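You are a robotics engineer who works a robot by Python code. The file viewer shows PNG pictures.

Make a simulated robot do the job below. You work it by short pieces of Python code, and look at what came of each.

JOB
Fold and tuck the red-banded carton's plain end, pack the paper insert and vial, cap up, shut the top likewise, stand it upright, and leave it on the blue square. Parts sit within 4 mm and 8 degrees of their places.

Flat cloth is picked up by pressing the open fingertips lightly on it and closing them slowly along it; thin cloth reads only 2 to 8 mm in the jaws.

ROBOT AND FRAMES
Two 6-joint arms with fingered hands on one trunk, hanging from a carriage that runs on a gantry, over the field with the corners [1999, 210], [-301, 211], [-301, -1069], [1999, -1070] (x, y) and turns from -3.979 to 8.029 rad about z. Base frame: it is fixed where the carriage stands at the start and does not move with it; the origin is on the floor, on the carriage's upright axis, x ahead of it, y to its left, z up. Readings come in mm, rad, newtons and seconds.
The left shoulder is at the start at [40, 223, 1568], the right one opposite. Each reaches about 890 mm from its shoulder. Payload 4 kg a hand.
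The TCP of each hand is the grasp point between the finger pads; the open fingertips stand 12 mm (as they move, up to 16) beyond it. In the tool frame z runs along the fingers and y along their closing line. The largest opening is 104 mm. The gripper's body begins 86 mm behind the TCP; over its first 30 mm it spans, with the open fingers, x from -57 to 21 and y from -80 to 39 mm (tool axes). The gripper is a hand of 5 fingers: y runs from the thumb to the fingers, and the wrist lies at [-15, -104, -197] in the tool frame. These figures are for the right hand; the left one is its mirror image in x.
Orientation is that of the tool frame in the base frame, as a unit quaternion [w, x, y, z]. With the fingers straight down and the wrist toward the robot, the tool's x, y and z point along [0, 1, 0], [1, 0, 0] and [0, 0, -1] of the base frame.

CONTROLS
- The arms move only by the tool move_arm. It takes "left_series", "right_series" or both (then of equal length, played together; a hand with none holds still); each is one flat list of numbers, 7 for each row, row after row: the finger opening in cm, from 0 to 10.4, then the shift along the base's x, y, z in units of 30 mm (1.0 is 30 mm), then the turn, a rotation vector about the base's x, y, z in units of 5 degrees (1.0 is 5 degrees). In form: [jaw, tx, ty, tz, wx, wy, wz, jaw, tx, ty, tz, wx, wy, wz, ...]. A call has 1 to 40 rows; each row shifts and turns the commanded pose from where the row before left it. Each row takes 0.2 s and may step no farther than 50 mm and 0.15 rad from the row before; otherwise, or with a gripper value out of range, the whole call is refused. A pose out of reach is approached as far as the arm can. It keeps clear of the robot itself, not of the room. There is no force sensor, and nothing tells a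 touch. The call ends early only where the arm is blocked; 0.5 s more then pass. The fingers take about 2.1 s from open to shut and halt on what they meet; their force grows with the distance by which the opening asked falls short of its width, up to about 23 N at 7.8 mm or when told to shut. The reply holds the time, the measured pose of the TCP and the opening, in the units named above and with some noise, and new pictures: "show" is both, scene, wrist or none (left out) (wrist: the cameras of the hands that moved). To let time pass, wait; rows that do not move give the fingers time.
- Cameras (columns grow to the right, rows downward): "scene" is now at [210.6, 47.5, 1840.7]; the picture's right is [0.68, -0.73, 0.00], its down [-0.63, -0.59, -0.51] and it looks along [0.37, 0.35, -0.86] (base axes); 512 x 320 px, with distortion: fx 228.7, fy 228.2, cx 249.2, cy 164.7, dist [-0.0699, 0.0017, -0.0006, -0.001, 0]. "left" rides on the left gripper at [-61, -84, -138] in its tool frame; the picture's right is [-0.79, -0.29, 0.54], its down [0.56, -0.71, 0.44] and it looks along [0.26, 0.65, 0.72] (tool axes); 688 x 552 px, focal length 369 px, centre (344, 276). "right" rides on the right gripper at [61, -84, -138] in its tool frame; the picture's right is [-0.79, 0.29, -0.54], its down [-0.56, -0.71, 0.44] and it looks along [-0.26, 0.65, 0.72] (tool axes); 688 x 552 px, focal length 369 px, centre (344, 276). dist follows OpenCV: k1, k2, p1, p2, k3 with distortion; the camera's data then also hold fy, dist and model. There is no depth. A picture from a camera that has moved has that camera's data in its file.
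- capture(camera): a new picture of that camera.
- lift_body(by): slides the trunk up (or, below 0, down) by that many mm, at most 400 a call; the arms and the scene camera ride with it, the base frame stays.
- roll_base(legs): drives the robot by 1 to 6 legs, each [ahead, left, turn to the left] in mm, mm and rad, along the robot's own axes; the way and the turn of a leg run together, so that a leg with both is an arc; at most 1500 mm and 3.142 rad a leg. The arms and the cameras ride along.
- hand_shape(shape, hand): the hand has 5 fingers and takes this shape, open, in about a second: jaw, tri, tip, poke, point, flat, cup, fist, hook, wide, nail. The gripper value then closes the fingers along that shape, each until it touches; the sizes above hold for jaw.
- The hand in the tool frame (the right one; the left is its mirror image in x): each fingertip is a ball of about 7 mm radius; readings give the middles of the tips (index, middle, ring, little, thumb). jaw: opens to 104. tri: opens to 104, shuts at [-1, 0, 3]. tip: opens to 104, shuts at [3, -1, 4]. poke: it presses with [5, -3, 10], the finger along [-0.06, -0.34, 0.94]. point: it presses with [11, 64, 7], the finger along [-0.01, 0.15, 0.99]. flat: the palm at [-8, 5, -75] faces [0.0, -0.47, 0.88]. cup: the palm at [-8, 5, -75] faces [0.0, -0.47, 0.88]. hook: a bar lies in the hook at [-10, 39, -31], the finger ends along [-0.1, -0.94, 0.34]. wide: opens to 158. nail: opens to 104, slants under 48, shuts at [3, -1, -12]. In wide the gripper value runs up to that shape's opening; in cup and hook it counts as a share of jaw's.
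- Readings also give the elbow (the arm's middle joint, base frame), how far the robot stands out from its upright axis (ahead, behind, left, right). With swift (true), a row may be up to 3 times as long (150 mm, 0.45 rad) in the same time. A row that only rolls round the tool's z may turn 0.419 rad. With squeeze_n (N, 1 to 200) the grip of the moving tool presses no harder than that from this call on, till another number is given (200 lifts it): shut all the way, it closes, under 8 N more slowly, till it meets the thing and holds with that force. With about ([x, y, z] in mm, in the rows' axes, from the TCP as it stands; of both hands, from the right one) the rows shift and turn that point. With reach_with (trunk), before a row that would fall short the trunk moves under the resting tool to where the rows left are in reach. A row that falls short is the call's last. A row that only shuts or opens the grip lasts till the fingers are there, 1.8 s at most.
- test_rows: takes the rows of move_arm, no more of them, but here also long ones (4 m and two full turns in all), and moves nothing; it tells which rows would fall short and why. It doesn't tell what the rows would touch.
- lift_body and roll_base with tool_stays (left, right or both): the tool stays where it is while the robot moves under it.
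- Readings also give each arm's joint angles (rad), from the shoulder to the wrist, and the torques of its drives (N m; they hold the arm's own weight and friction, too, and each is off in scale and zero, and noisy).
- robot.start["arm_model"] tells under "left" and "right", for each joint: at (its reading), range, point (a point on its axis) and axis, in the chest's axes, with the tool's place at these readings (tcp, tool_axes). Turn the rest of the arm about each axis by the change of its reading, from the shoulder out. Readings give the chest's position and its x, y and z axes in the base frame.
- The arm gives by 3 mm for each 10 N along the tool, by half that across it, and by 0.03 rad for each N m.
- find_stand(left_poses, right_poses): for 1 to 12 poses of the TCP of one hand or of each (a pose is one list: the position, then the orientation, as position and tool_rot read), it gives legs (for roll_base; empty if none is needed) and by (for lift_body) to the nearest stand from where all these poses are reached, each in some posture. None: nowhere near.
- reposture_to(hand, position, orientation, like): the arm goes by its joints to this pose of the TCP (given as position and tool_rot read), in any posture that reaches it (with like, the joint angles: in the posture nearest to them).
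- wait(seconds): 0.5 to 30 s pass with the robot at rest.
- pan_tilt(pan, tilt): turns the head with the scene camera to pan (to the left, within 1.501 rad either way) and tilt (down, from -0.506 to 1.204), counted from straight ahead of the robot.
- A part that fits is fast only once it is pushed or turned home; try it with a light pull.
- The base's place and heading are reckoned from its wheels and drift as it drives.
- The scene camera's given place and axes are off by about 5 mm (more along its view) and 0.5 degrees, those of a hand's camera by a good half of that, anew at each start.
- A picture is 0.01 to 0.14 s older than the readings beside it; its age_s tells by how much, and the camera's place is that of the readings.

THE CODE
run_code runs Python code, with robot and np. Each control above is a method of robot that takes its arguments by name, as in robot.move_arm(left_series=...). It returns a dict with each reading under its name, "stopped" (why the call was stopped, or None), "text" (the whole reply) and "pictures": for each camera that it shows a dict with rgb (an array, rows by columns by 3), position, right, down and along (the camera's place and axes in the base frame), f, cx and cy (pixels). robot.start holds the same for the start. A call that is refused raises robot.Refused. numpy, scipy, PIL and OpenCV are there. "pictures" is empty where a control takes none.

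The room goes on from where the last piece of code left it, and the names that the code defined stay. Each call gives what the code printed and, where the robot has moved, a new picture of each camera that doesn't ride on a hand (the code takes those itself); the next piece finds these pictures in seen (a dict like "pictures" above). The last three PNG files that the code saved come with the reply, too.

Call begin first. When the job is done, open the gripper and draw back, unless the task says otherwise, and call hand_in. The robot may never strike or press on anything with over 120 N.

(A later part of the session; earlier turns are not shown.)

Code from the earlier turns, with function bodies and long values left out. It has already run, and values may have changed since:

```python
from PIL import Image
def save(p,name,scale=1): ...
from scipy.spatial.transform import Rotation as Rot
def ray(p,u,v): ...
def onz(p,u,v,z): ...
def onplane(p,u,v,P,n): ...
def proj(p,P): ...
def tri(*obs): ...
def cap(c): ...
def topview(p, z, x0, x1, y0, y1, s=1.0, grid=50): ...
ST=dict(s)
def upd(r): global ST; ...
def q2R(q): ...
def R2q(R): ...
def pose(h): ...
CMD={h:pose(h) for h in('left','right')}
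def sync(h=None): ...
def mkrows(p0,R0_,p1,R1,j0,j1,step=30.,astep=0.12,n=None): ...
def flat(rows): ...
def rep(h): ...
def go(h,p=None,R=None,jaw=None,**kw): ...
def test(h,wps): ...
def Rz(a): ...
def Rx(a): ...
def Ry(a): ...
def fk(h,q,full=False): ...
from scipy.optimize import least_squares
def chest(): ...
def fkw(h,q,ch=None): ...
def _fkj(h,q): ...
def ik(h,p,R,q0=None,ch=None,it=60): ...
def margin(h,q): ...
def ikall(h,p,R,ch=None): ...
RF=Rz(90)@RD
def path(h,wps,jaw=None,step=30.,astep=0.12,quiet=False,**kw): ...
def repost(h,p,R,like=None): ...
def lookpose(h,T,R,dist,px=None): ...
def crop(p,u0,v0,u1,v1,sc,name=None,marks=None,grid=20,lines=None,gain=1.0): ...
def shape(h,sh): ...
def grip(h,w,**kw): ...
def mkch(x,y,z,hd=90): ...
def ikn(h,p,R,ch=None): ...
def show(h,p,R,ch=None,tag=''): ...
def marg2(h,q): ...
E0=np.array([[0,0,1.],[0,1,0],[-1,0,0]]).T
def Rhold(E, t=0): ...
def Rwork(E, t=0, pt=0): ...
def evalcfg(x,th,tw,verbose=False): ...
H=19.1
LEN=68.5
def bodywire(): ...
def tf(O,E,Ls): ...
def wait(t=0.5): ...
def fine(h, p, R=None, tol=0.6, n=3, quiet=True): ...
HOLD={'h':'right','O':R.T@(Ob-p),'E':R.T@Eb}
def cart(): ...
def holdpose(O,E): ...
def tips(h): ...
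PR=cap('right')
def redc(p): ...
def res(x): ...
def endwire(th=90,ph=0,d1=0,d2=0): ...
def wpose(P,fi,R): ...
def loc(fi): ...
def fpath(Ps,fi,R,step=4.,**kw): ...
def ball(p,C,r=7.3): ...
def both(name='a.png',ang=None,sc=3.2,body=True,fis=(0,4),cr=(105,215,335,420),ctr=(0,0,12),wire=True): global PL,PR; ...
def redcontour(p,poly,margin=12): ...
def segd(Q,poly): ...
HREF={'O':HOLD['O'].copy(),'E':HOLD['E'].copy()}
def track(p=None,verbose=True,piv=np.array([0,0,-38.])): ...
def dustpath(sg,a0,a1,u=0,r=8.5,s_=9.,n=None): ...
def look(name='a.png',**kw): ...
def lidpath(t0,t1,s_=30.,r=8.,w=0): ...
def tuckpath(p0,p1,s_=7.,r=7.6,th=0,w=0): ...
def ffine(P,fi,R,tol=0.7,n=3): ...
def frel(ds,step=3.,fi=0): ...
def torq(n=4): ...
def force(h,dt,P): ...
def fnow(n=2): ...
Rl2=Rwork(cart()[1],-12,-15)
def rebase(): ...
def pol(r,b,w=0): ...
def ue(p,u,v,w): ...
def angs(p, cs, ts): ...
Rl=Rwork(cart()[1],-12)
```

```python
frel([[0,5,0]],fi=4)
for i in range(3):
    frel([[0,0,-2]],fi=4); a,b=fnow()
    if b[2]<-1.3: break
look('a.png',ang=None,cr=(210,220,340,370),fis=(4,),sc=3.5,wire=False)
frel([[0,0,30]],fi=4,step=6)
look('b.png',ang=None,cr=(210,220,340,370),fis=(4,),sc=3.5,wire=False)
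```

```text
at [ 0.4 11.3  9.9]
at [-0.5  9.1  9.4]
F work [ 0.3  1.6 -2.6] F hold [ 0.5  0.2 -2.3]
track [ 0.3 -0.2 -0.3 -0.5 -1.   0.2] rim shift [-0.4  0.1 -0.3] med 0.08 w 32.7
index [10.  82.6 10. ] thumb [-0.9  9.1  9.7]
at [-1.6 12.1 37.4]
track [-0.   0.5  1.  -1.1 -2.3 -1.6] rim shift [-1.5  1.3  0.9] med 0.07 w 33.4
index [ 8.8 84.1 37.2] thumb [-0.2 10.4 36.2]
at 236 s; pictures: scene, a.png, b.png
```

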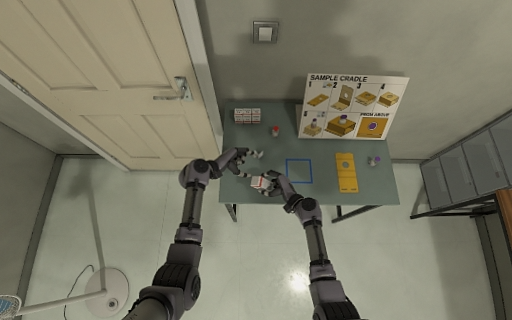

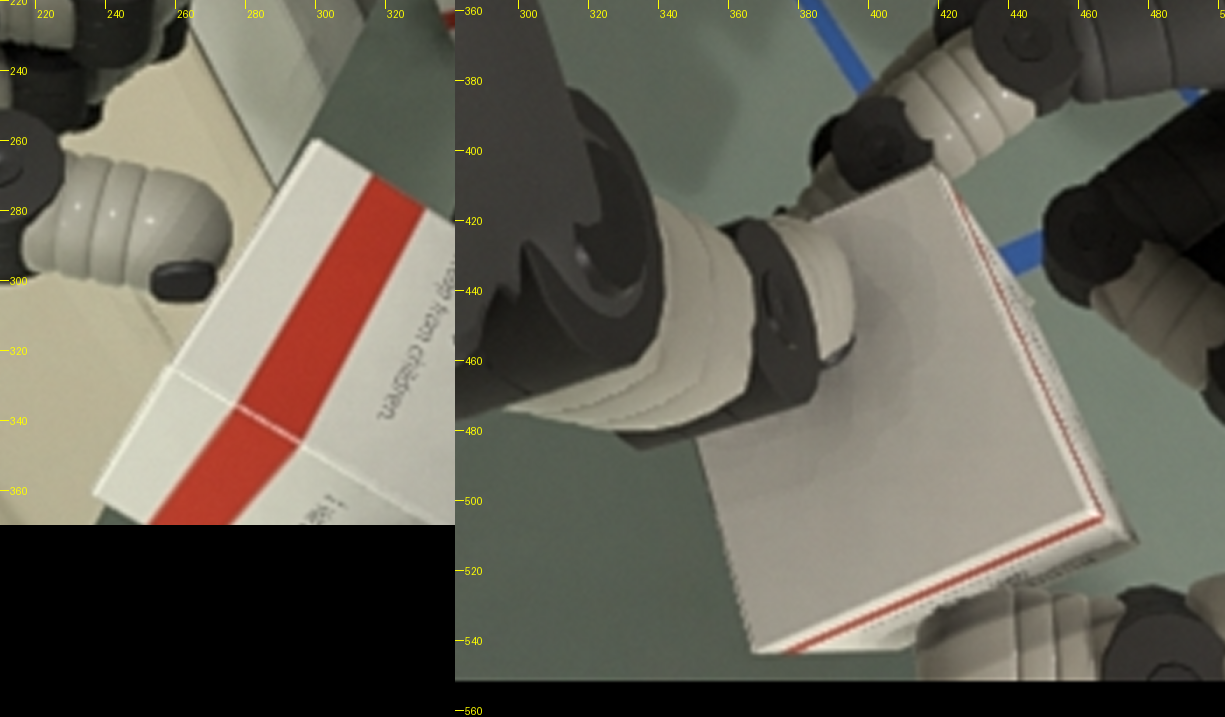

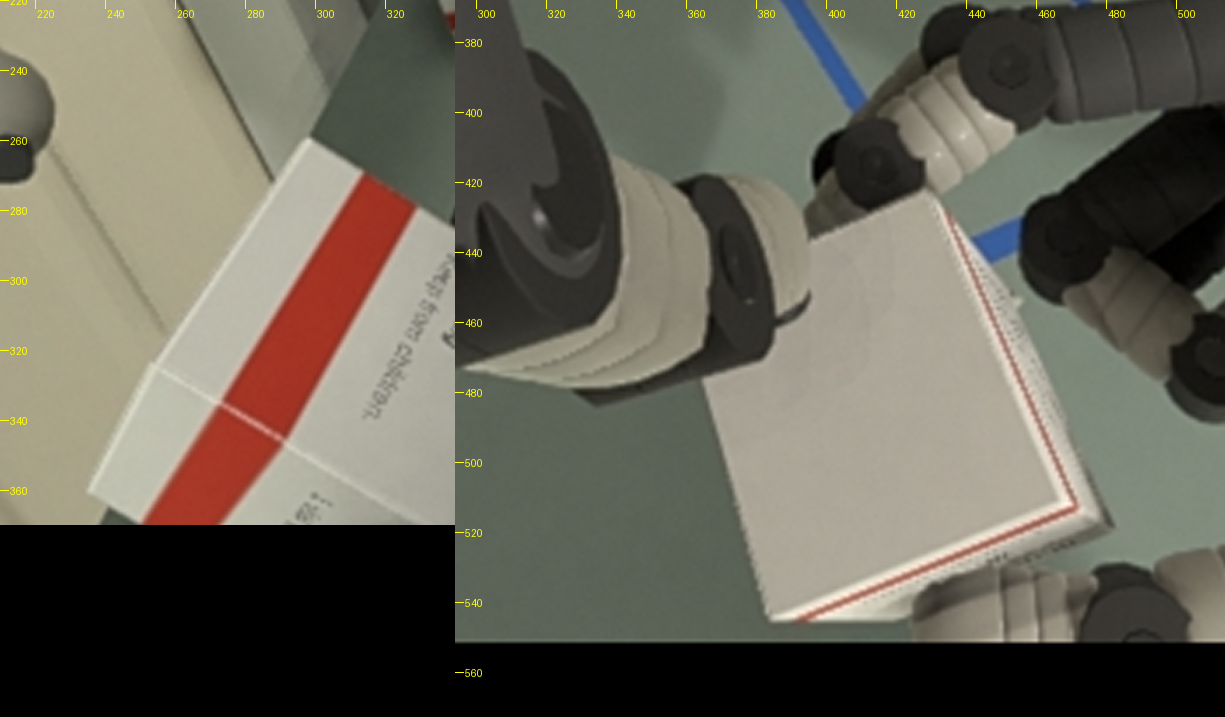

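```python
rebase()
pl=CMD['left'][0]+np.array([-130,-10,60.])
print(test('left',[(pl,None)])); go('left',pl,step=20)
Cp=np.array([650,100,815.8])
def Elie(yaw): return Rz(yaw)@E0     # bottom frame of the carton lying, turned by yaw from the start
for bx in (470,380,300,240):
  for yaw in (80,100,120):
    ch=mkch(bx,-430,1508); E=Elie(yaw); p,R=holdpose(Cp+E@[0,0,LEN/2],E)
    show('right',p,R,ch,f'bx{bx} place {yaw}')
    show('right',Cp,Rhold(Elie(yaw-180),10),ch,f'      pick')
```

```text
every row is in reach
left fingertips at the last pose, as now bent (base frame): [[337.0, 118.0, 1042.0], [279.0, 87.0, 1055.0], [263.0, 87.0, 1047.0], [248.0, 87.0, 1037.0], [319.0, 47.0, 1031.0]]
left pos [ 321.2   84.4 1037.3] err [-1.088 -1.795  2.359] aerr [ 0.  -0.1 -0.2] w 60.1 t 237.9
bx470 place 80 right [ 0.58  0.02  0.    0.59  0.64 -1.31 -1.62] err 64.7 m 0.42
      pick right [ 0.88 -0.26  0.    0.03 -1.1  -0.93  2.92] err 158.7 m 0.00
bx470 place 100 right [ 0.56 -0.02  0.    0.67  0.53 -1.46 -1.86] err 79.1 m 0.38
      pick right [ 0.75 -0.22  0.    0.03 -1.33 -0.81  2.74] err 20.7 m 0.00
bx470 place 120 right [ 0.88 -0.05  0.    0.03  0.37 -1.38 -2.21] err 109.9 m 0.00
      pick right [ 0.42 -0.2   0.    0.32 -1.28 -0.71  2.16] err 0.0 m 0.20
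bx380 place 80 right [ 0.59  0.13  0.    0.58  0.72 -1.39 -1.73] err 79.1 m 0.54
      pick right [ 0.81 -0.14  0.    0.03 -1.08 -0.88  2.78] err 161.8 m 0.00
bx380 place 100 right [ 0.57  0.1   0.    0.67  0.59 -1.54 -1.96] err 90.8 m 0.46
      pick right [ 0.62 -0.11  0.    0.03 -1.2  -0.77  2.48] err 26.2 m 0.00
bx380 place 120 right [ 0.88  0.05  0.    0.03  0.38 -1.44 -2.35] err 115.8 m 0.00
      pick right [ 0.36 -0.08  0.    0.48 -1.07 -0.64  1.95] err 0.0 m 0.32
bx300 place 80 right [ 0.61  0.23  0.    0.55  0.78 -1.48 -1.84] err 106.1 m 0.52
      pick right [ 0.78 -0.02  0.    0.03 -1.04 -0.81  2.67] err 164.5 m 0.00
bx300 place 100 right [ 0.58  0.19  0.    0.64  0.63 -1.64 -2.07] err 115.5 m 0.37
      pick right [ 0.61  0.01  0.    0.03 -1.13 -0.67  2.39] err 10.9 m 0.00
bx300 place 120 right [ 0.89  0.14  0.    0.03  0.38 -1.49 -2.48] err 132.4 m 0.00
      pick right [ 0.37  0.04  0.    0.46 -0.94 -0.54  1.85] err 0.0 m 0.42
bx240 place 80 right [ 0.61  0.29  0.    0.55  0.8  -1.55 -1.92] err 135.2 m 0.45
      pick right [ 0.79  0.07  0.    0.03 -1.03 -0.73  2.62] err 181.1 m 0.00
bx240 place 100 right [ 0.59  0.26  0.    0.62  0.64 -1.7  -2.17] err 142.8 m 0.31
      pick right [ 0.66  0.1   0.    0.03 -1.16 -0.56  2.42] err 76.8 m 0.00
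bx240 place 120 right [ 0.89  0.2   0.    0.03  0.37 -1.53 -2.59] err 151.7 m 0.00
      pick right [ 0.44  0.13  0.    0.32 -0.93 -0.43  1.87] err 0.0 m 0.28
at 238 s; pictures: scene
```

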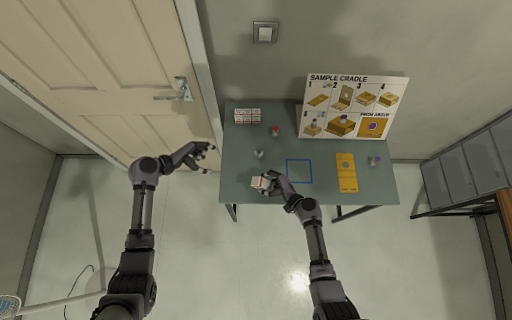

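```python
Cp=np.array([650,90,815.8])
for bx,by,bz in ((400,-430,1380),(330,-430,1380),(330,-330,1420),(400,-330,1420)):
  for yaw in (80,90,100):
    ch=mkch(bx,by,bz); E=Elie(yaw); p,R=holdpose(Cp+E@[0,0,LEN/2],E)
    show('right',p,R,ch,f'{bx,by,bz} place {yaw}')
    show('right',Cp,Rhold(Elie(yaw-180),10),ch,f'                      pick')
```

```text
(400, -430, 1380) place 80 right [ 0.68  0.14  0.    0.69  0.75 -1.56 -1.6 ] err 0.0 m 0.45
                      pick right [ 0.36 -0.24  0.    0.93 -0.9  -1.42  2.09] err 0.0 m 0.16
(400, -430, 1380) place 90 right [ 0.87  0.12  0.    0.31  0.68 -1.5  -1.85] err 1.4 m 0.28
                      pick right [ 0.29 -0.24  0.    1.03 -0.92 -1.33  1.92] err 0.0 m 0.16
(400, -430, 1380) place 100 right [ 0.97  0.09  0.    0.13  0.59 -1.51 -2.02] err 17.4 m 0.10
                      pick right [ 0.23 -0.23  0.    1.12 -0.91 -1.22  1.75] err 0.0 m 0.17
(330, -430, 1380) place 80 right [ 0.91  0.24  0.    0.21  0.77 -1.45 -1.85] err 6.8 m 0.17
                      pick right [ 0.35 -0.12  0.    0.99 -0.79 -1.4   2.01] err 0.0 m 0.29
(330, -430, 1380) place 90 right [ 1.    0.21  0.    0.05  0.67 -1.47 -2.02] err 21.0 m 0.02
                      pick right [ 0.28 -0.11  0.    1.09 -0.79 -1.31  1.84] err 0.0 m 0.29
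(330, -430, 1380) place 100 right [ 0.99  0.19  0.    0.1   0.59 -1.55 -2.13] err 32.6 m 0.06
                      pick right [ 0.23 -0.09  0.    1.17 -0.76 -1.21  1.68] err 0.0 m 0.31
(330, -330, 1420) place 80 right [ 0.33  0.3   0.    1.07  0.92 -1.61 -1.6 ] err 0.0 m 0.40
                      pick right [ 0.05 -0.13  0.    1.25 -0.82 -1.35  2.02] err 0.0 m 0.27
(330, -330, 1420) place 90 right [ 0.4   0.27  0.    0.97  0.84 -1.69 -1.76] err 0.0 m 0.32
                      pick right [-0.   -0.12  0.    1.31 -0.82 -1.25  1.87] err 0.0 m 0.28
(330, -330, 1420) place 100 right [ 0.47  0.23  0.    0.86  0.75 -1.75 -1.93] err 0.0 m 0.26
                      pick right [-0.06 -0.1   0.    1.37 -0.79 -1.14  1.72] err 0.0 m 0.30
(400, -330, 1420) place 80 right [ 0.28  0.18  0.    1.2   0.82 -1.61 -1.5 ] err 0.0 m 0.40
                      pick right [ 0.06 -0.27  0.    1.19 -0.97 -1.36  2.09] err 0.0 m 0.13
(400, -330, 1420) place 90 right [ 0.34  0.15  0.    1.11  0.76 -1.69 -1.65] err 0.0 m 0.31
                      pick right [-0.   -0.27  0.    1.26 -0.98 -1.25  1.94] err 0.0 m 0.13
(400, -330, 1420) place 100 right [ 0.4   0.12  0.    1.01  0.68 -1.76 -1.82] err 0.0 m 0.25
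                      pick right [-0.05 -0.26  0.    1.32 -0.97 -1.14  1.78] err 0.0 m 0.14
at 238 s; pictures: none, as the robot has not moved
```

```python
E=Elie(0); p,R=holdpose(np.array([700,40,1030])+E@[0,0,LEN/2],E)
print(test('right',[(p,R)])); go('right',p,R,step=25,astep=0.08)
r=upd(robot.roll_base(legs=[[90,160,0]])); r=upd(robot.lift_body(by=-88)); sync(); print(ST['robot x, y, heading'],ST['chest position'],pose('right')[0],pose('left')[0])
r=upd(robot.pan_tilt(pan=-0.6,tilt=1.2))
E=Elie(95); pp_,Rp=holdpose(Cp+E@[0,0,LEN/2],E)
wps=[(pp_+[0,0,110],CMD['right'][1]),(pp_+[0,0,110],Rp),(pp_+[0,0,40],Rp)]
print(test('right',wps+[(pp_,Rp)]))
```

```text
every row is in reach
right fingertips at the last pose, as now bent (base frame): [[693.0, 63.0, 1027.0], [710.0, 64.0, 1025.0], [740.0, 40.0, 1090.0], [757.0, 38.0, 1092.0], [704.0, 15.0, 1027.0]]
right pos [ 701.8   39.6 1029.4] err [-0.452 -1.992 -0.209] aerr [ 0.2  0.1 -0.2] w 33.8 t 241.0
[307.2, -346.4, 1.598] [309.7, -343.6, 1419.9] [539.5 127.2 941.3] [161.  172.4 948.3]
every row is in reach
right fingertips at the last pose, as now bent (base frame): [[629.0, 80.0, 813.0], [627.0, 97.0, 810.0], [648.0, 129.0, 876.0], [648.0, 146.0, 877.0], [676.0, 95.0, 813.0]]
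at 246 s; pictures: scene
```

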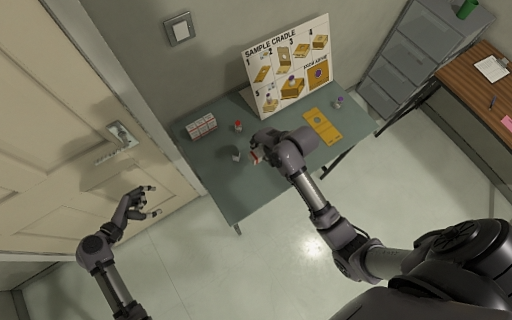

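```python
path('right',wps,step=20,astep=0.1); wait(0.5); track()
E=Elie(95); pp_,Rp=holdpose(Cp+E@[0,0,LEN/2],E)
go('right',pp_+[0,0,7],Rp,step=8); wait(0.5)
def fz(h,Tb,P=None):
    T,_=torq(2); f=force(h,T[h]-Tb[h],pose(h)[0] if P is None else P); return f
Tb,_=torq(3)
for i in range(6):
    go('right',CMD['right'][0]+[0,0,-2],quiet=True); f=fz('right',Tb); O,E=cart()
    print('carton centre z %.1f'%(O+E@[0,0,-LEN/2])[2],'F',f.round(1))
    if f[2]<-0.8: break
P=cap('right'); crop(P,150,150,460,480,3,'a.png',lines=tf(*cart(),bodywire()))
```

```text
right pos [651.4  91.7 853.1] err [ 3.182 -0.404 -2.309] aerr [ 0.2 -0.2  0.1] w 30.9 t 252.3
track [-2.4  0.9  1.1  1.8  0.5  0.2] rim shift [-2.  -0.3  1.1] med 0.14 w 30.9
right pos [652.5  94.3 824.8] err [3.529 1.003 0.041] aerr [ 0.2 -0.2  0.2] w 31.0 t 254.1
carton centre z 821.0 F [-0.  -0.  -0.4]
carton centre z 819.0 F [ 0.  -0.1 -0. ]
carton centre z 817.3 F [-0.1  0.  -0.9]
at 261 s; pictures: scene, a.png
```

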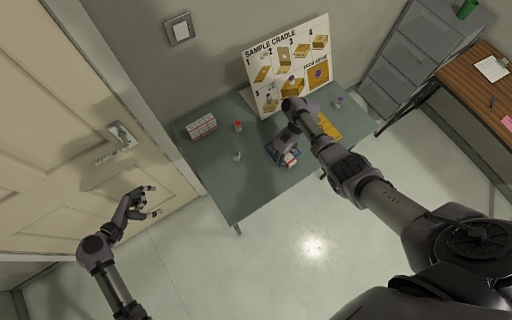

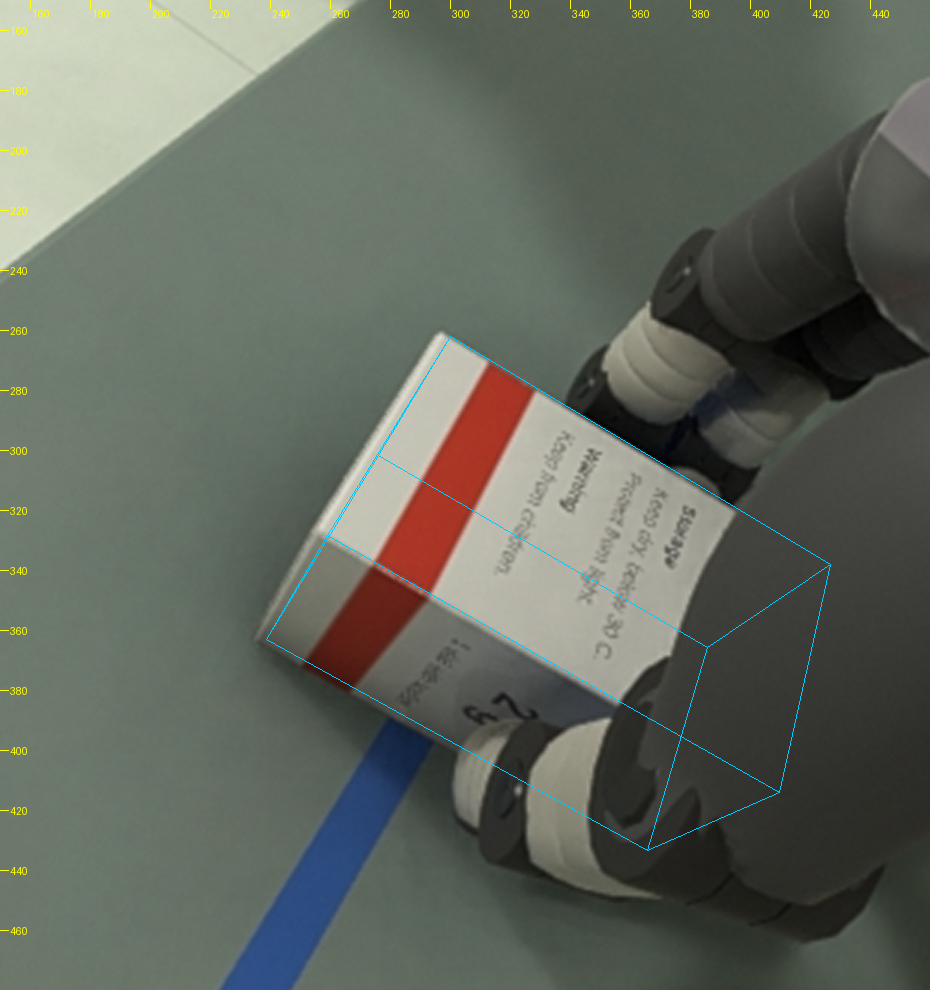

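```python
go('right',CMD['right'][0]+[0,0,-1],quiet=True)
Ob2,Eb2=cart()
grip('right',6.5); wait(0.5)
go('right',CMD['right'][0]+[0,0,110],step=12)
P=cap('right'); crop(P,100,200,460,552,2.5,'a.png',lines=tf(Ob2,Eb2,bodywire()))
Cn=Ob2+Eb2@[0,0,-LEN/2]; print(Cn)
wps=[(Cn+[0,0,125],Rhold(Elie(a),10)) for a in (50,5,-40,-85)]
print(test('right',wps))
```

```text
right pos [652.5  93.4 928.1] err [3.529 0.103 0.341] aerr [ 0.2 -0.1  0.2] w 66.7 t 266.1
[651.749  91.616 816.83 ]
every row is in reach
right fingertips at the last pose, as now bent (base frame): [[693.0, 104.0, 940.0], [695.0, 86.0, 936.0], [650.0, 56.0, 992.0], [649.0, 39.0, 996.0], [613.0, 88.0, 939.0]]
at 266 s; pictures: scene, a.png
```

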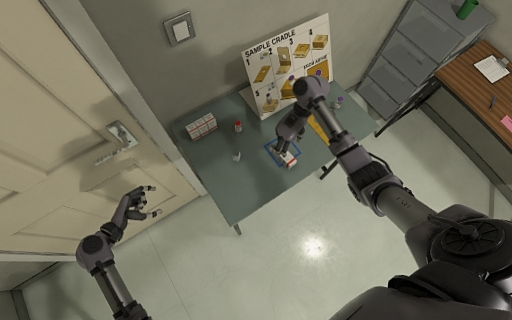

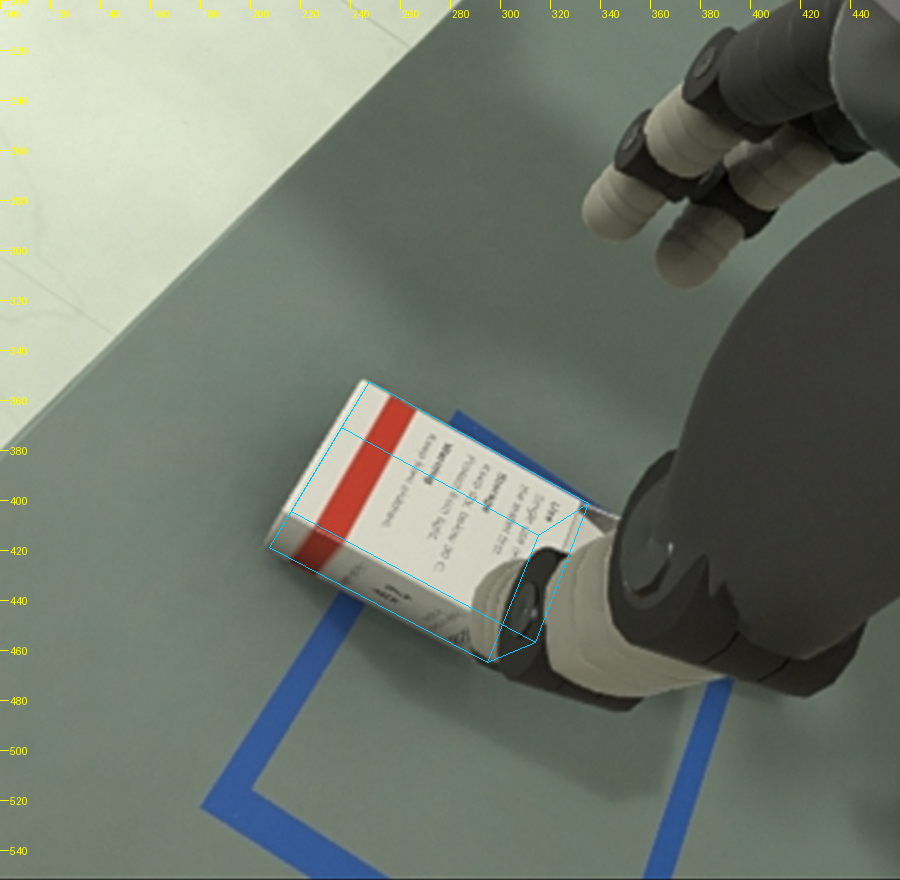

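```python
path('right',wps,step=20,astep=0.12); wait(0.5)
Et=Eb2@np.diag([1,-1,-1.]); Ot=Cn+Et@[0,0,LEN/2]
P=cap('right'); crop(P,100,250,420,552,3.5,'a.png',lines=tf(Ot,Et,bodywire()+endwire(96,0,8,8)))
print(Et)
```

```text
right pos [653.1  92.2 941.9] err [1.351 0.584 0.07 ] aerr [ 0.2  0.1 -0.4] w 66.7 t 272.1
[[-0.002  0.996 -0.092]
 [-0.004  0.092  0.996]
 [ 1.     0.002  0.004]]
at 273 s; pictures: scene, a.png
```

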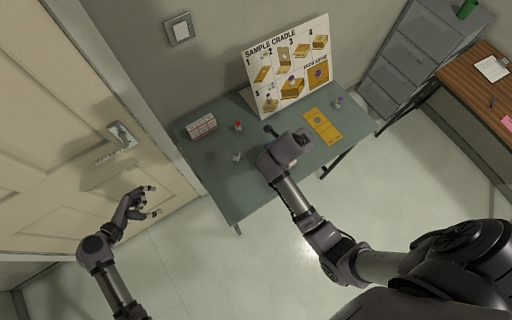

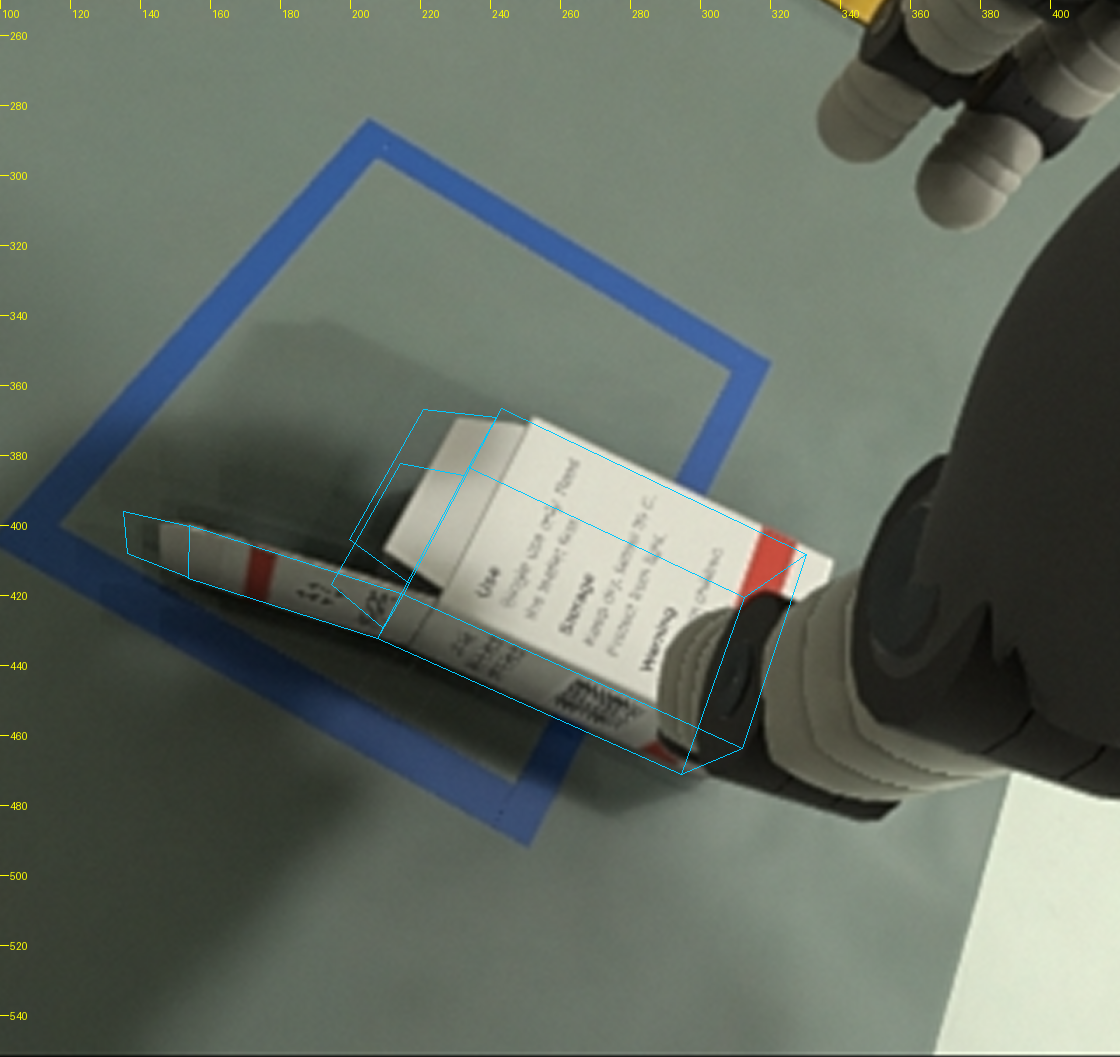

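```python
a=onz(P,251.8,368.8,834.9);b=onz(P,226,421.5,834.9);c=onz(P,338,410,834.9)
print(a,b,c,np.linalg.norm(a-b),np.linalg.norm(a-c))
e_=(a-c)/np.linalg.norm(a-c); w_=np.array([0,0,1.]); u_=np.cross(e_,w_); Et=np.array([w_,u_,e_]).T; Ot=(a+b)/2-[0,0,H]; print(Et,Ot)
Rg=Rhold(Et,10); Pg=Ot+Et@[0,0,-40]-Rg@[0,0,3.5]
print(test('right',[(Pg+[0,0,40],Rg),(Pg,Rg)]))
go('right',Pg+[0,0,40],Rg,step=15); go('right',Pg,Rg,step=8); wait(0.5); fine('right',Pg)
P=cap('right'); crop(P,60,150,460,500,2.5,'a.png',lines=tf(Ot,Et,bodywire()+endwire(96,0,8,8)))
```

```text
[669.836 121.667 834.9  ] [632.143 117.589 834.9  ] [676.202  53.335 834.9  ] 37.912591025473446 68.62735587092787
[[ 0.     0.996 -0.093]
 [ 0.     0.093  0.996]
 [ 1.    -0.     0.   ]] [650.989 119.628 815.8  ]
every row is in reach
right fingertips at the last pose, as now bent (base frame): [[696.0, 93.0, 817.0], [698.0, 74.0, 814.0], [653.0, 44.0, 869.0], [652.0, 27.0, 873.0], [616.0, 76.0, 816.0]]
right pos [656.9  80.2 860. ] err [2.143 1.005 0.753] aerr [0.1 0.  0. ] w 66.7 t 274.2
right pos [657.1  79.1 820.2] err [ 2.343 -0.095  0.953] aerr [0.1 0.  0. ] w 66.7 t 275.7
right fine err [-0.957  0.405  0.553]
at 278 s; pictures: scene, a.png
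```

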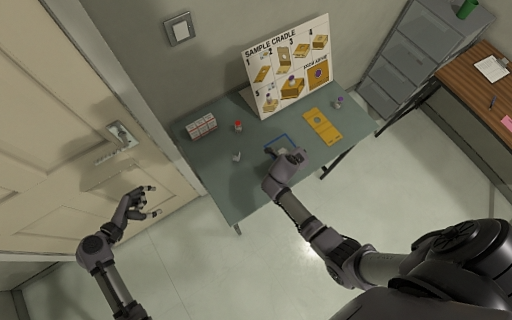

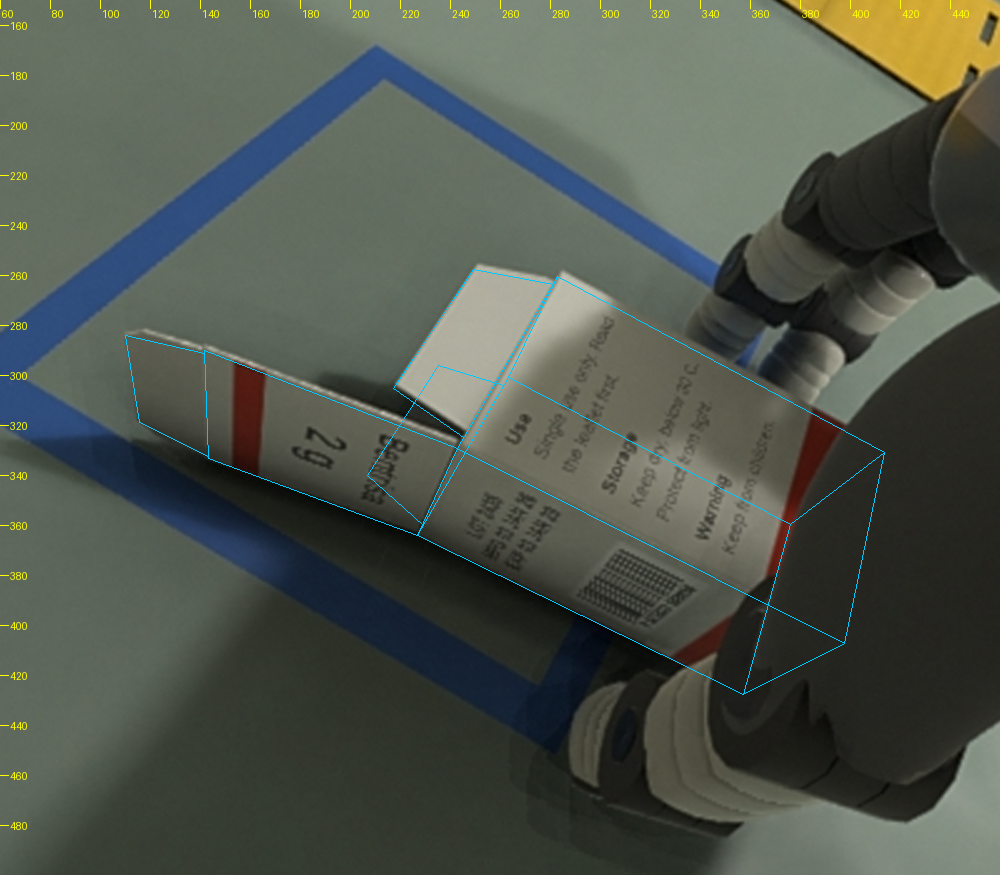

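```python
r=grip('right',2.5,squeeze_n=6); wait(1.0); print(ST['right_gripper_width'])
p,R=pose('right'); HOLD['O']=R.T@(Ot-p); HOLD['E']=R.T@Et; rebase()
go('right',CMD['right'][0]+[0,0,30],step=8)
go('right',CMD['right'][0]+[0,0,100],step=15)
wps=[holdpose(np.array([630,70,960])+Elie(a)@[0,0,40],Elie(a)) for a in (-45,0)]
print(test('right',wps)); path('right',wps,step=20,astep=0.1); wait(0.5)
P=cap('right'); crop(P,100,240,400,430,4.5,'a.png',grid=10)
print(ST['right_gripper_width'])
```

```text
32.3
right pos [654.7  79.1 849.4] err [2.674 0.42  0.313] aerr [0.1 0.  0. ] w 32.2 t 281.7
right pos [654.7  78.8 947. ] err [ 2.674  0.12  -2.087] aerr [0.1 0.  0. ] w 32.2 t 283.5
every row is in reach
right fingertips at the last pose, as now bent (base frame): [[625.0, 91.0, 961.0], [642.0, 91.0, 958.0], [670.0, 64.0, 1023.0], [687.0, 62.0, 1026.0], [632.0, 43.0, 961.0]]
right pos [631.6  69.2 963.7] err [ 1.484  0.115 -0.3  ] aerr [-0.1 -0.1  0.1] w 32.1 t 287.0
32.1
at 287 s; pictures: scene, a.png
```

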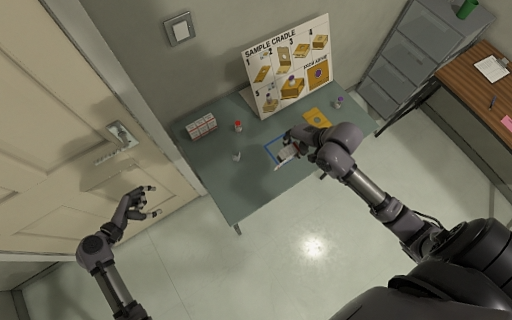

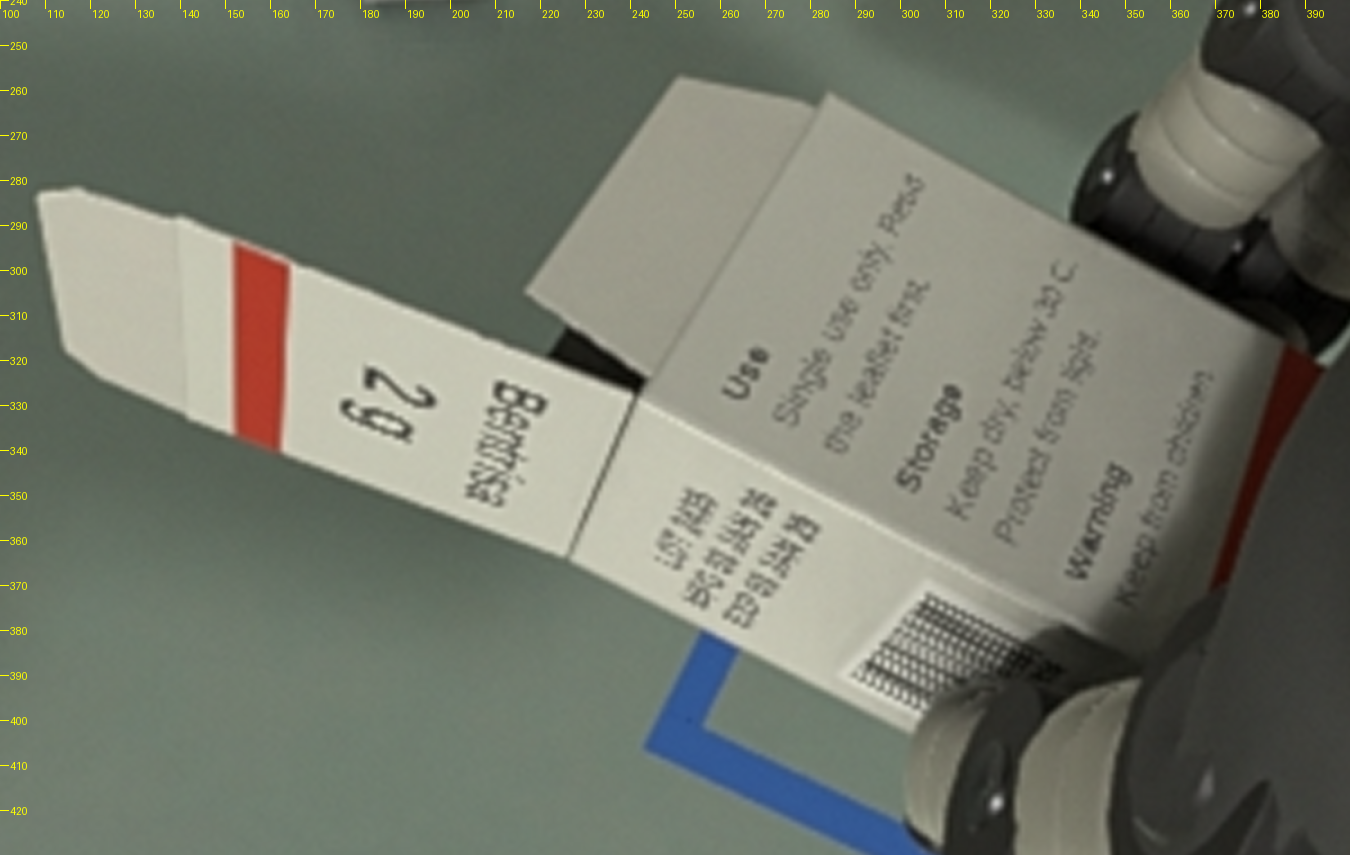

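```python
AX={'right':np.array([[-0.7886,0.289,-0.5428],[-0.5579,-0.7075,0.4338],[-0.2587,0.645,0.7192]]),
    'left':np.array([[-0.7886,-0.289,0.5428],[0.5579,-0.7075,0.4338],[0.2587,0.645,0.7192]])}
for h in AX:
    U,_,V=np.linalg.svd(AX[h]); AX[h]=U@V
CP={'right':np.array([61,-84,-138.]),'left':np.array([-61,-84,-138.])}
def cap(c):
    P=dict(robot.capture(camera=c)['pictures'][c])
    if c in AX:
        p,R=pose(c); P['given']=P['position']; P['position']=p+R@CP[c]; P['right'],P['down'],P['along']=(R@AX[c].T).T; P['tcp']=(p,R); P['tips']=tips(c)
    return P
P=cap('right'); O0,Ec0=cart()
def dline(p,A,B,uv):
    a,b=proj(p,A),proj(p,B); d=(b-a)/np.linalg.norm(b-a); return np.array([d[0]*(uv[1]-a[1])-d[1]*(uv[0]-a[0])])
def res(x):
    E=Ec0@Rot.from_rotvec(np.radians(x[3:6])).as_matrix(); O=O0+Ec0@x[:3]; W=lambda q:O+E@np.array(q,float)
    r=[proj(P,W(q))-uv for q,uv in [([H,H,0],(284,260.3)),([H,-H,0],(241.5,328)),([-H,-H,0],(226,363.8)),([H,H,-LEN+16.1],(385.7,316))]]
    r+=[dline(P,W([H,-H,0]),W([H,-H,-50]),(300,360.5)),dline(P,W([-H,-H,0]),W([-H,-H,-50]),(300,401.5))]
    return np.r_[np.concatenate(r),x[:3]*0.3,x[3:]*0.2]
o=least_squares(res,np.zeros(6)); print(o.x,o.fun.round(1))
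E=Ec0@Rot.from_rotvec(np.radians(o.x[3:6])).as_matrix(); O=O0+Ec0@o.x[:3]
p,R=pose('right'); HOLD['O']=R.T@(O-p); HOLD['E']=R.T@E; rebase()
from scipy.ndimage import gaussian_filter,map_coordinates
def hp(P,s1):
    g=np.log(np.asarray(P['rgb']).astype(np.float32).mean(2)+8); return gaussian_filter(g,s1)-gaussian_filter(g,s1*3+2)
gu,ge=np.meshgrid(np.arange(-15.5,16,0.6),np.arange(-47,-4,0.6)); TP=np.c_[np.full(gu.size,H),gu.ravel(),ge.ravel()]
gw,ge=np.meshgrid(np.arange(-14,15,1.0),np.arange(-25,-4,0.6)); TP=np.r_[TP,np.c_[gw.ravel(),np.full(gw.size,-H),ge.ravel()]]
uv=proj(P,O+TP@E.T); TREF={s1:map_coordinates(hp(P,s1),[uv[:,1],uv[:,0]],order=1) for s1 in (2.5,1.2)}
def track(p=None,verbose=True,piv=np.array([0,0,-40.])):
    h=HOLD['h']; p=p or cap(h); ph,Rh=pose(h); O0=ph+Rh@HREF['O'];E0_=Rh@HREF['E']
    def mk(x):
        E=E0_@Rot.from_rotvec(np.radians(x[3:])).as_matrix(); return O0+E0_@(piv+x[:3])-E@piv,E
    def smp(I,x):
        O,E=mk(x); uv=proj(p,O+TP@E.T); return map_coordinates(I,[uv[:,1],uv[:,0]],order=1)
    nrm=lambda a:(a-a.mean())/a.std()
    I=hp(p,2.5); ref=nrm(np.clip(TREF[2.5],-.08,.08))
    cands=[np.array([0,a,b,0,0,0.]) for a in np.arange(-4,4.1,1) for b in np.arange(-3,3.1,1)]
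    x=max(cands,key=lambda x:(nrm(np.clip(smp(I,x),-.08,.08))*ref).mean()-0.005*np.linalg.norm(x))
    for s1 in (2.5,1.2):
        I=hp(p,s1); ref=nrm(np.clip(TREF[s1],-.15,.15))
        f=lambda x:np.r_[(nrm(np.clip(smp(I,x),-.15,.15))-ref)*0.15,x[:3]/1.5,x[3:]/3]
        x=least_squares(f,x,diff_step=None,x_scale=1.0,jac=lambda x:np.array([(f(x+d*0.05)-f(x-d*0.05))/0.1 for d in np.eye(6)]).T,max_nfev=25).x
    cc=(nrm(np.clip(smp(I,x),-.15,.15))*ref).mean(); O,E=mk(x)
    if cc>0.45: HOLD['O']=Rh.T@(O-ph);HOLD['E']=Rh.T@E
    if verbose: print('track',x.round(1),'rim shift',(E0_.T@(O-O0)).round(1),'ncc %.2f'%cc,'w',ST[h+'_gripper_width'])
track(); wait(3); track()
P=cap('right'); crop(P,100,240,400,430,4.5,'a.png',grid=10,lines=tf(*cart(),bodywire()+endwire(96,0,8,8)))
```

```text
[ 1.987 -1.754  1.59  -1.439 -0.489 -0.325] [-0.1 -0.2 -0.3  0.5  0.3 -0.1 -0.2  0.6  0.9  0.   0.6 -0.5  0.5 -0.3 -0.1 -0.1]
track [-0.  0.  0.  0.  0.  0.] rim shift [-0. -0.  0.] ncc 1.00 w 32.1
track [-0. -0. -0. -0.  0.  0.] rim shift [-0.  0. -0.] ncc 1.00 w 32.1
at 290 s; pictures: scene, a.png
```

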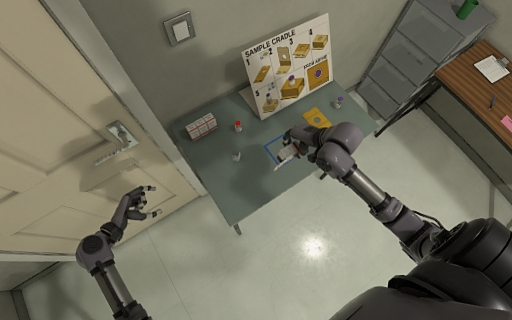

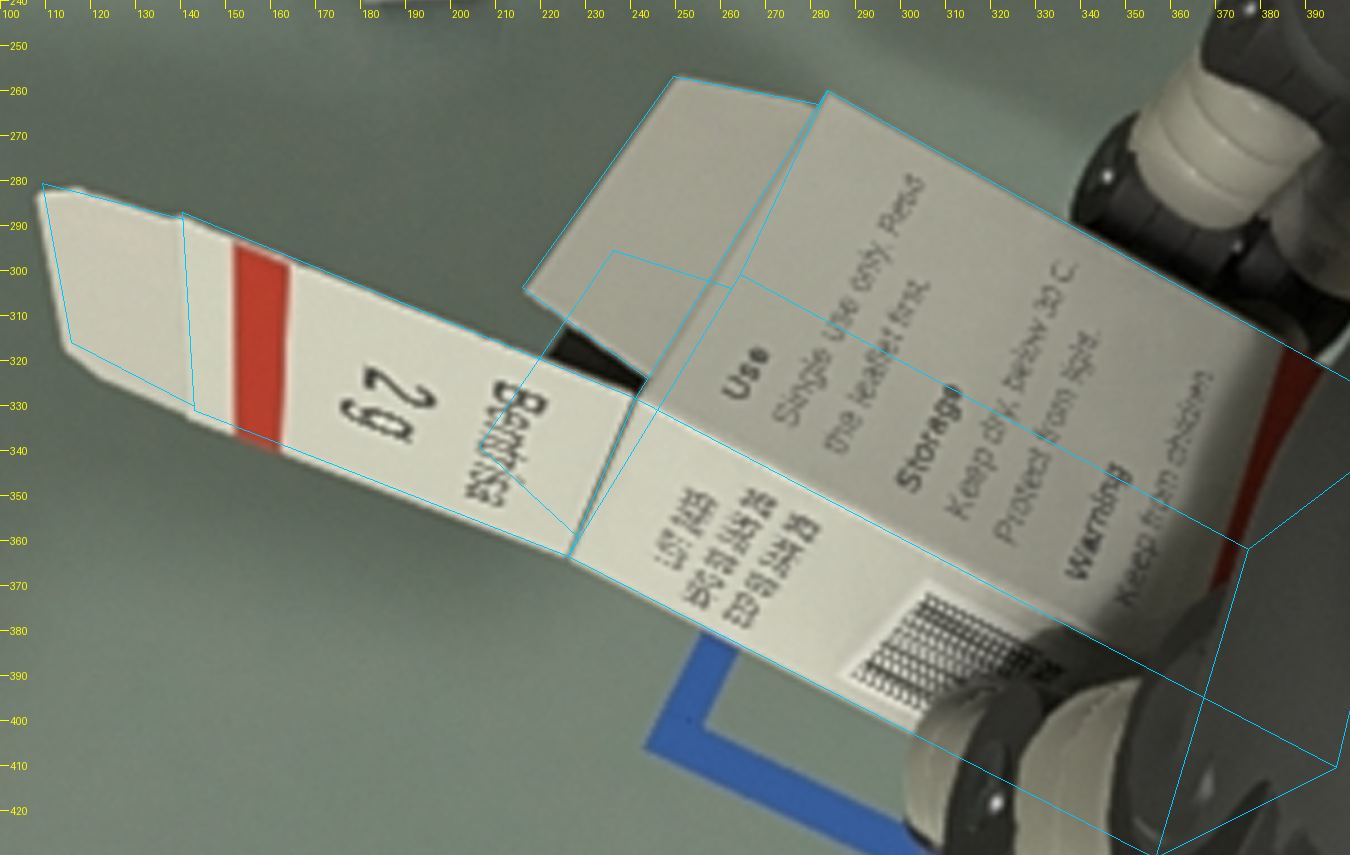

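```python
r=upd(robot.lift_body(by=88)); r=upd(robot.roll_base(legs=[[-70,-165,0]])); sync(); print(ST['robot x, y, heading'],ST['chest position'],pose('right')[0],pose('left')[0])
r=upd(robot.pan_tilt(pan=0,tilt=1.2))
Ew=Ry(50)@Rx(10)@E0; Ow=np.array([468,50,938.]); p,R=holdpose(Ow,Ew)
wps=[([640,p[1],p[2]+30],R),(p,R)]
print(test('right',wps)); path('right',wps,step=20,astep=0.1); wait(0.5); track()
O,E=cart()
# left camera on the carton's axis
Rl=Rwork(E,-15); 
for Rl in (Rwork(E,-25,-25),Rwork(E,-20,-15)):
    pl=O+E@[0,-6,215]-Rl@CP['left']; print(pl,E.T@(pl-O),test('left',[(pl,Rl)]))
```

```text
[477.4, -412.0, 1.592] [475.0, -411.1, 1508.5] [ 799.2    2.  1051.7] [ 326.1  104.2 1037.3]
every row is in reach
right fingertips at the last pose, as now bent (base frame): [[491.0, 73.0, 914.0], [499.0, 74.0, 900.0], [564.0, 37.0, 915.0], [577.0, 35.0, 904.0], [489.0, 25.0, 902.0]]
right pos [495.7  52.4 905.8] err [-0.597  0.819 -1.526] aerr [ 0.  -0.2 -0. ] w 31.1 t 300.2
track [-0.3  0.1 -0.2  0.2  0.5 -0.3] rim shift [ 0.  -0.  -0.2] ncc 0.90 w 31.1
[450.841  59.747 979.145] [12.575 11.809 43.694] every row is in reach
left fingertips at the last pose, as now bent (base frame): [[477.0, 88.0, 982.0], [410.0, 81.0, 990.0], [396.0, 85.0, 980.0], [383.0, 88.0, 968.0], [435.0, 26.0, 979.0]]
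[438.726  89.908 975.511] [-4.295 39.421 48.448] every row is in reach
left fingertips at the last pose, as now bent (base frame): [[460.0, 121.0, 979.0], [396.0, 103.0, 990.0], [381.0, 105.0, 981.0], [367.0, 107.0, 971.0], [429.0, 54.0, 973.0]]
at 301 s; pictures: scene
```

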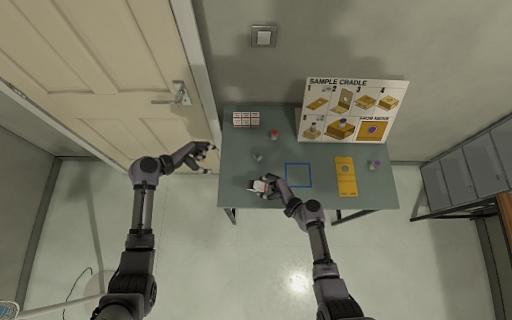

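```python
Rl=Rwork(E,-3,-20); pl=O+E@[0,12,190]-Rl@CP['left']; print(pl,E.T@(pl-O))
wps=[(pl+E@[0,0,50],Rl),(pl,Rl)]
t=test('left',wps); print(t)
if 'every row' in t:
    path('left',wps,step=15); wait(0.5); PL=cap('left'); u,v=proj(PL,O)
    crop(PL,int(u-90),int(v-80),int(u+90),int(v+80),6,'a.png',gain=1.6)
```

```text
[415.367 102.952 930.434] [-52.626  43.735  28.617]
every row is in reach
left fingertips at the last pose, as now bent (base frame): [[438.0, 134.0, 927.0], [380.0, 118.0, 958.0], [363.0, 121.0, 953.0], [347.0, 123.0, 947.0], [405.0, 67.0, 932.0]]
left pos [417.2 103.5 929.3] err [ 1.833  0.548 -1.134] aerr [-0.   0.1  0.1] w 60.1 t 303.1
at 304 s; pictures: scene, a.png
```

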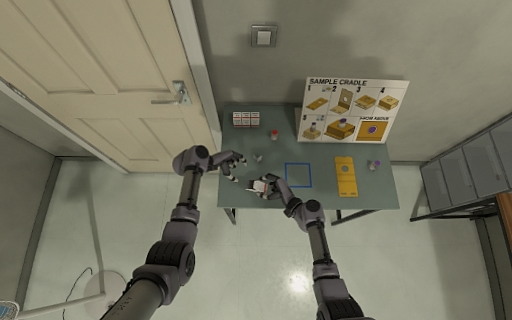

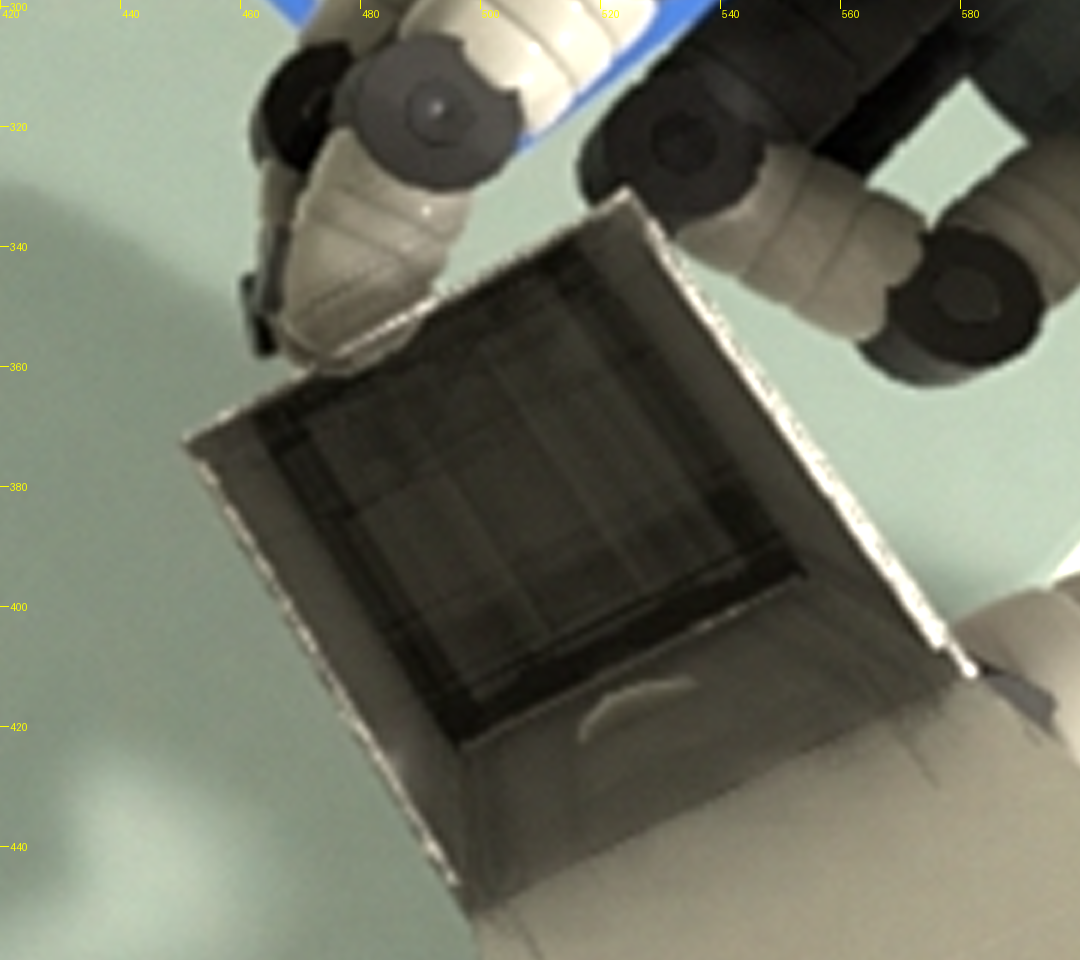

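```python
go('left',pl+E@[0,0,70],Rl,step=15)
pr,Rr=CMD['right']; PRW=(pr.copy(),Rr.copy())
print(test('right',[(pr+[200,-40,50],Rr)])); go('right',pr+[200,-40,50],Rr,step=20)
shape('left','tri')
views=[]
for T,yaw,dist,px in (([490,205,825],-60,250,(500,280)),([490,205,825],-90,250,(500,280)),([490,205,825],-30,250,(500,300))):
    R=Rz(yaw)@RF; p,d=lookpose('left',T,R,dist,px); show('left',p,R,tag=str((yaw,p.round()))); print(test('left',[(p,R)])[:150])
```

```text
left pos [371.5 102.5 984.5] err [ 0.861 -0.007  0.222] aerr [0.1 0.3 0. ] w 60.1 t 305.0
every row is in reach
right fingertips at the last pose, as now bent (base frame): [[690.0, 33.0, 964.0], [698.0, 34.0, 949.0], [763.0, -3.0, 964.0], [776.0, -5.0, 953.0], [689.0, -15.0, 951.0]]
right pos [695.6  12.1 956.3] err [-0.697  0.519 -1.026] aerr [ 0.  -0.2 -0. ] w 31.1 t 307.6
tri 101.2 [[-10.7, 57.4, 3.3], [10.2, 53.9, 4.0], [26.3, -7.7, -54.9], [42.2, -9.3, -61.1], [-0.6, -59.4, 2.7]]
(-60, array([421., 254., 906.])) left [ 0.92 -0.19  0.    0.19  0.48 -0.74 -1.17] err 72.2 m 0.15
left hand would fall short: row 2, 3 (row 2: the arm is stretched; short by 21.0 mm and 0.122 rad; the last pose is in reach with the trunk moved by -
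(-90, array([455., 282., 906.])) left [ 0.85 -0.2   0.    0.43  0.41 -1.17 -1.46] err 139.7 m 0.20
left hand would fall short: row 2, 3, 4 (row 2: the arm is stretched; short by 35.0 mm and 0.227 rad; no clear posture reaches the last pose from here
(-30, array([417., 217., 911.])) left [ 0.72 -0.27  0.    0.41  0.1  -0.55 -0.5 ] err 0.0 m 0.13
every row is in reach
left fingertips at the last pose, as now bent (base frame): [[456.0, 261.0, 907.0], [437.0, 269.0, 906.0], [392.0, 224.0, 965.0]
at 308 s; pictures: scene
```

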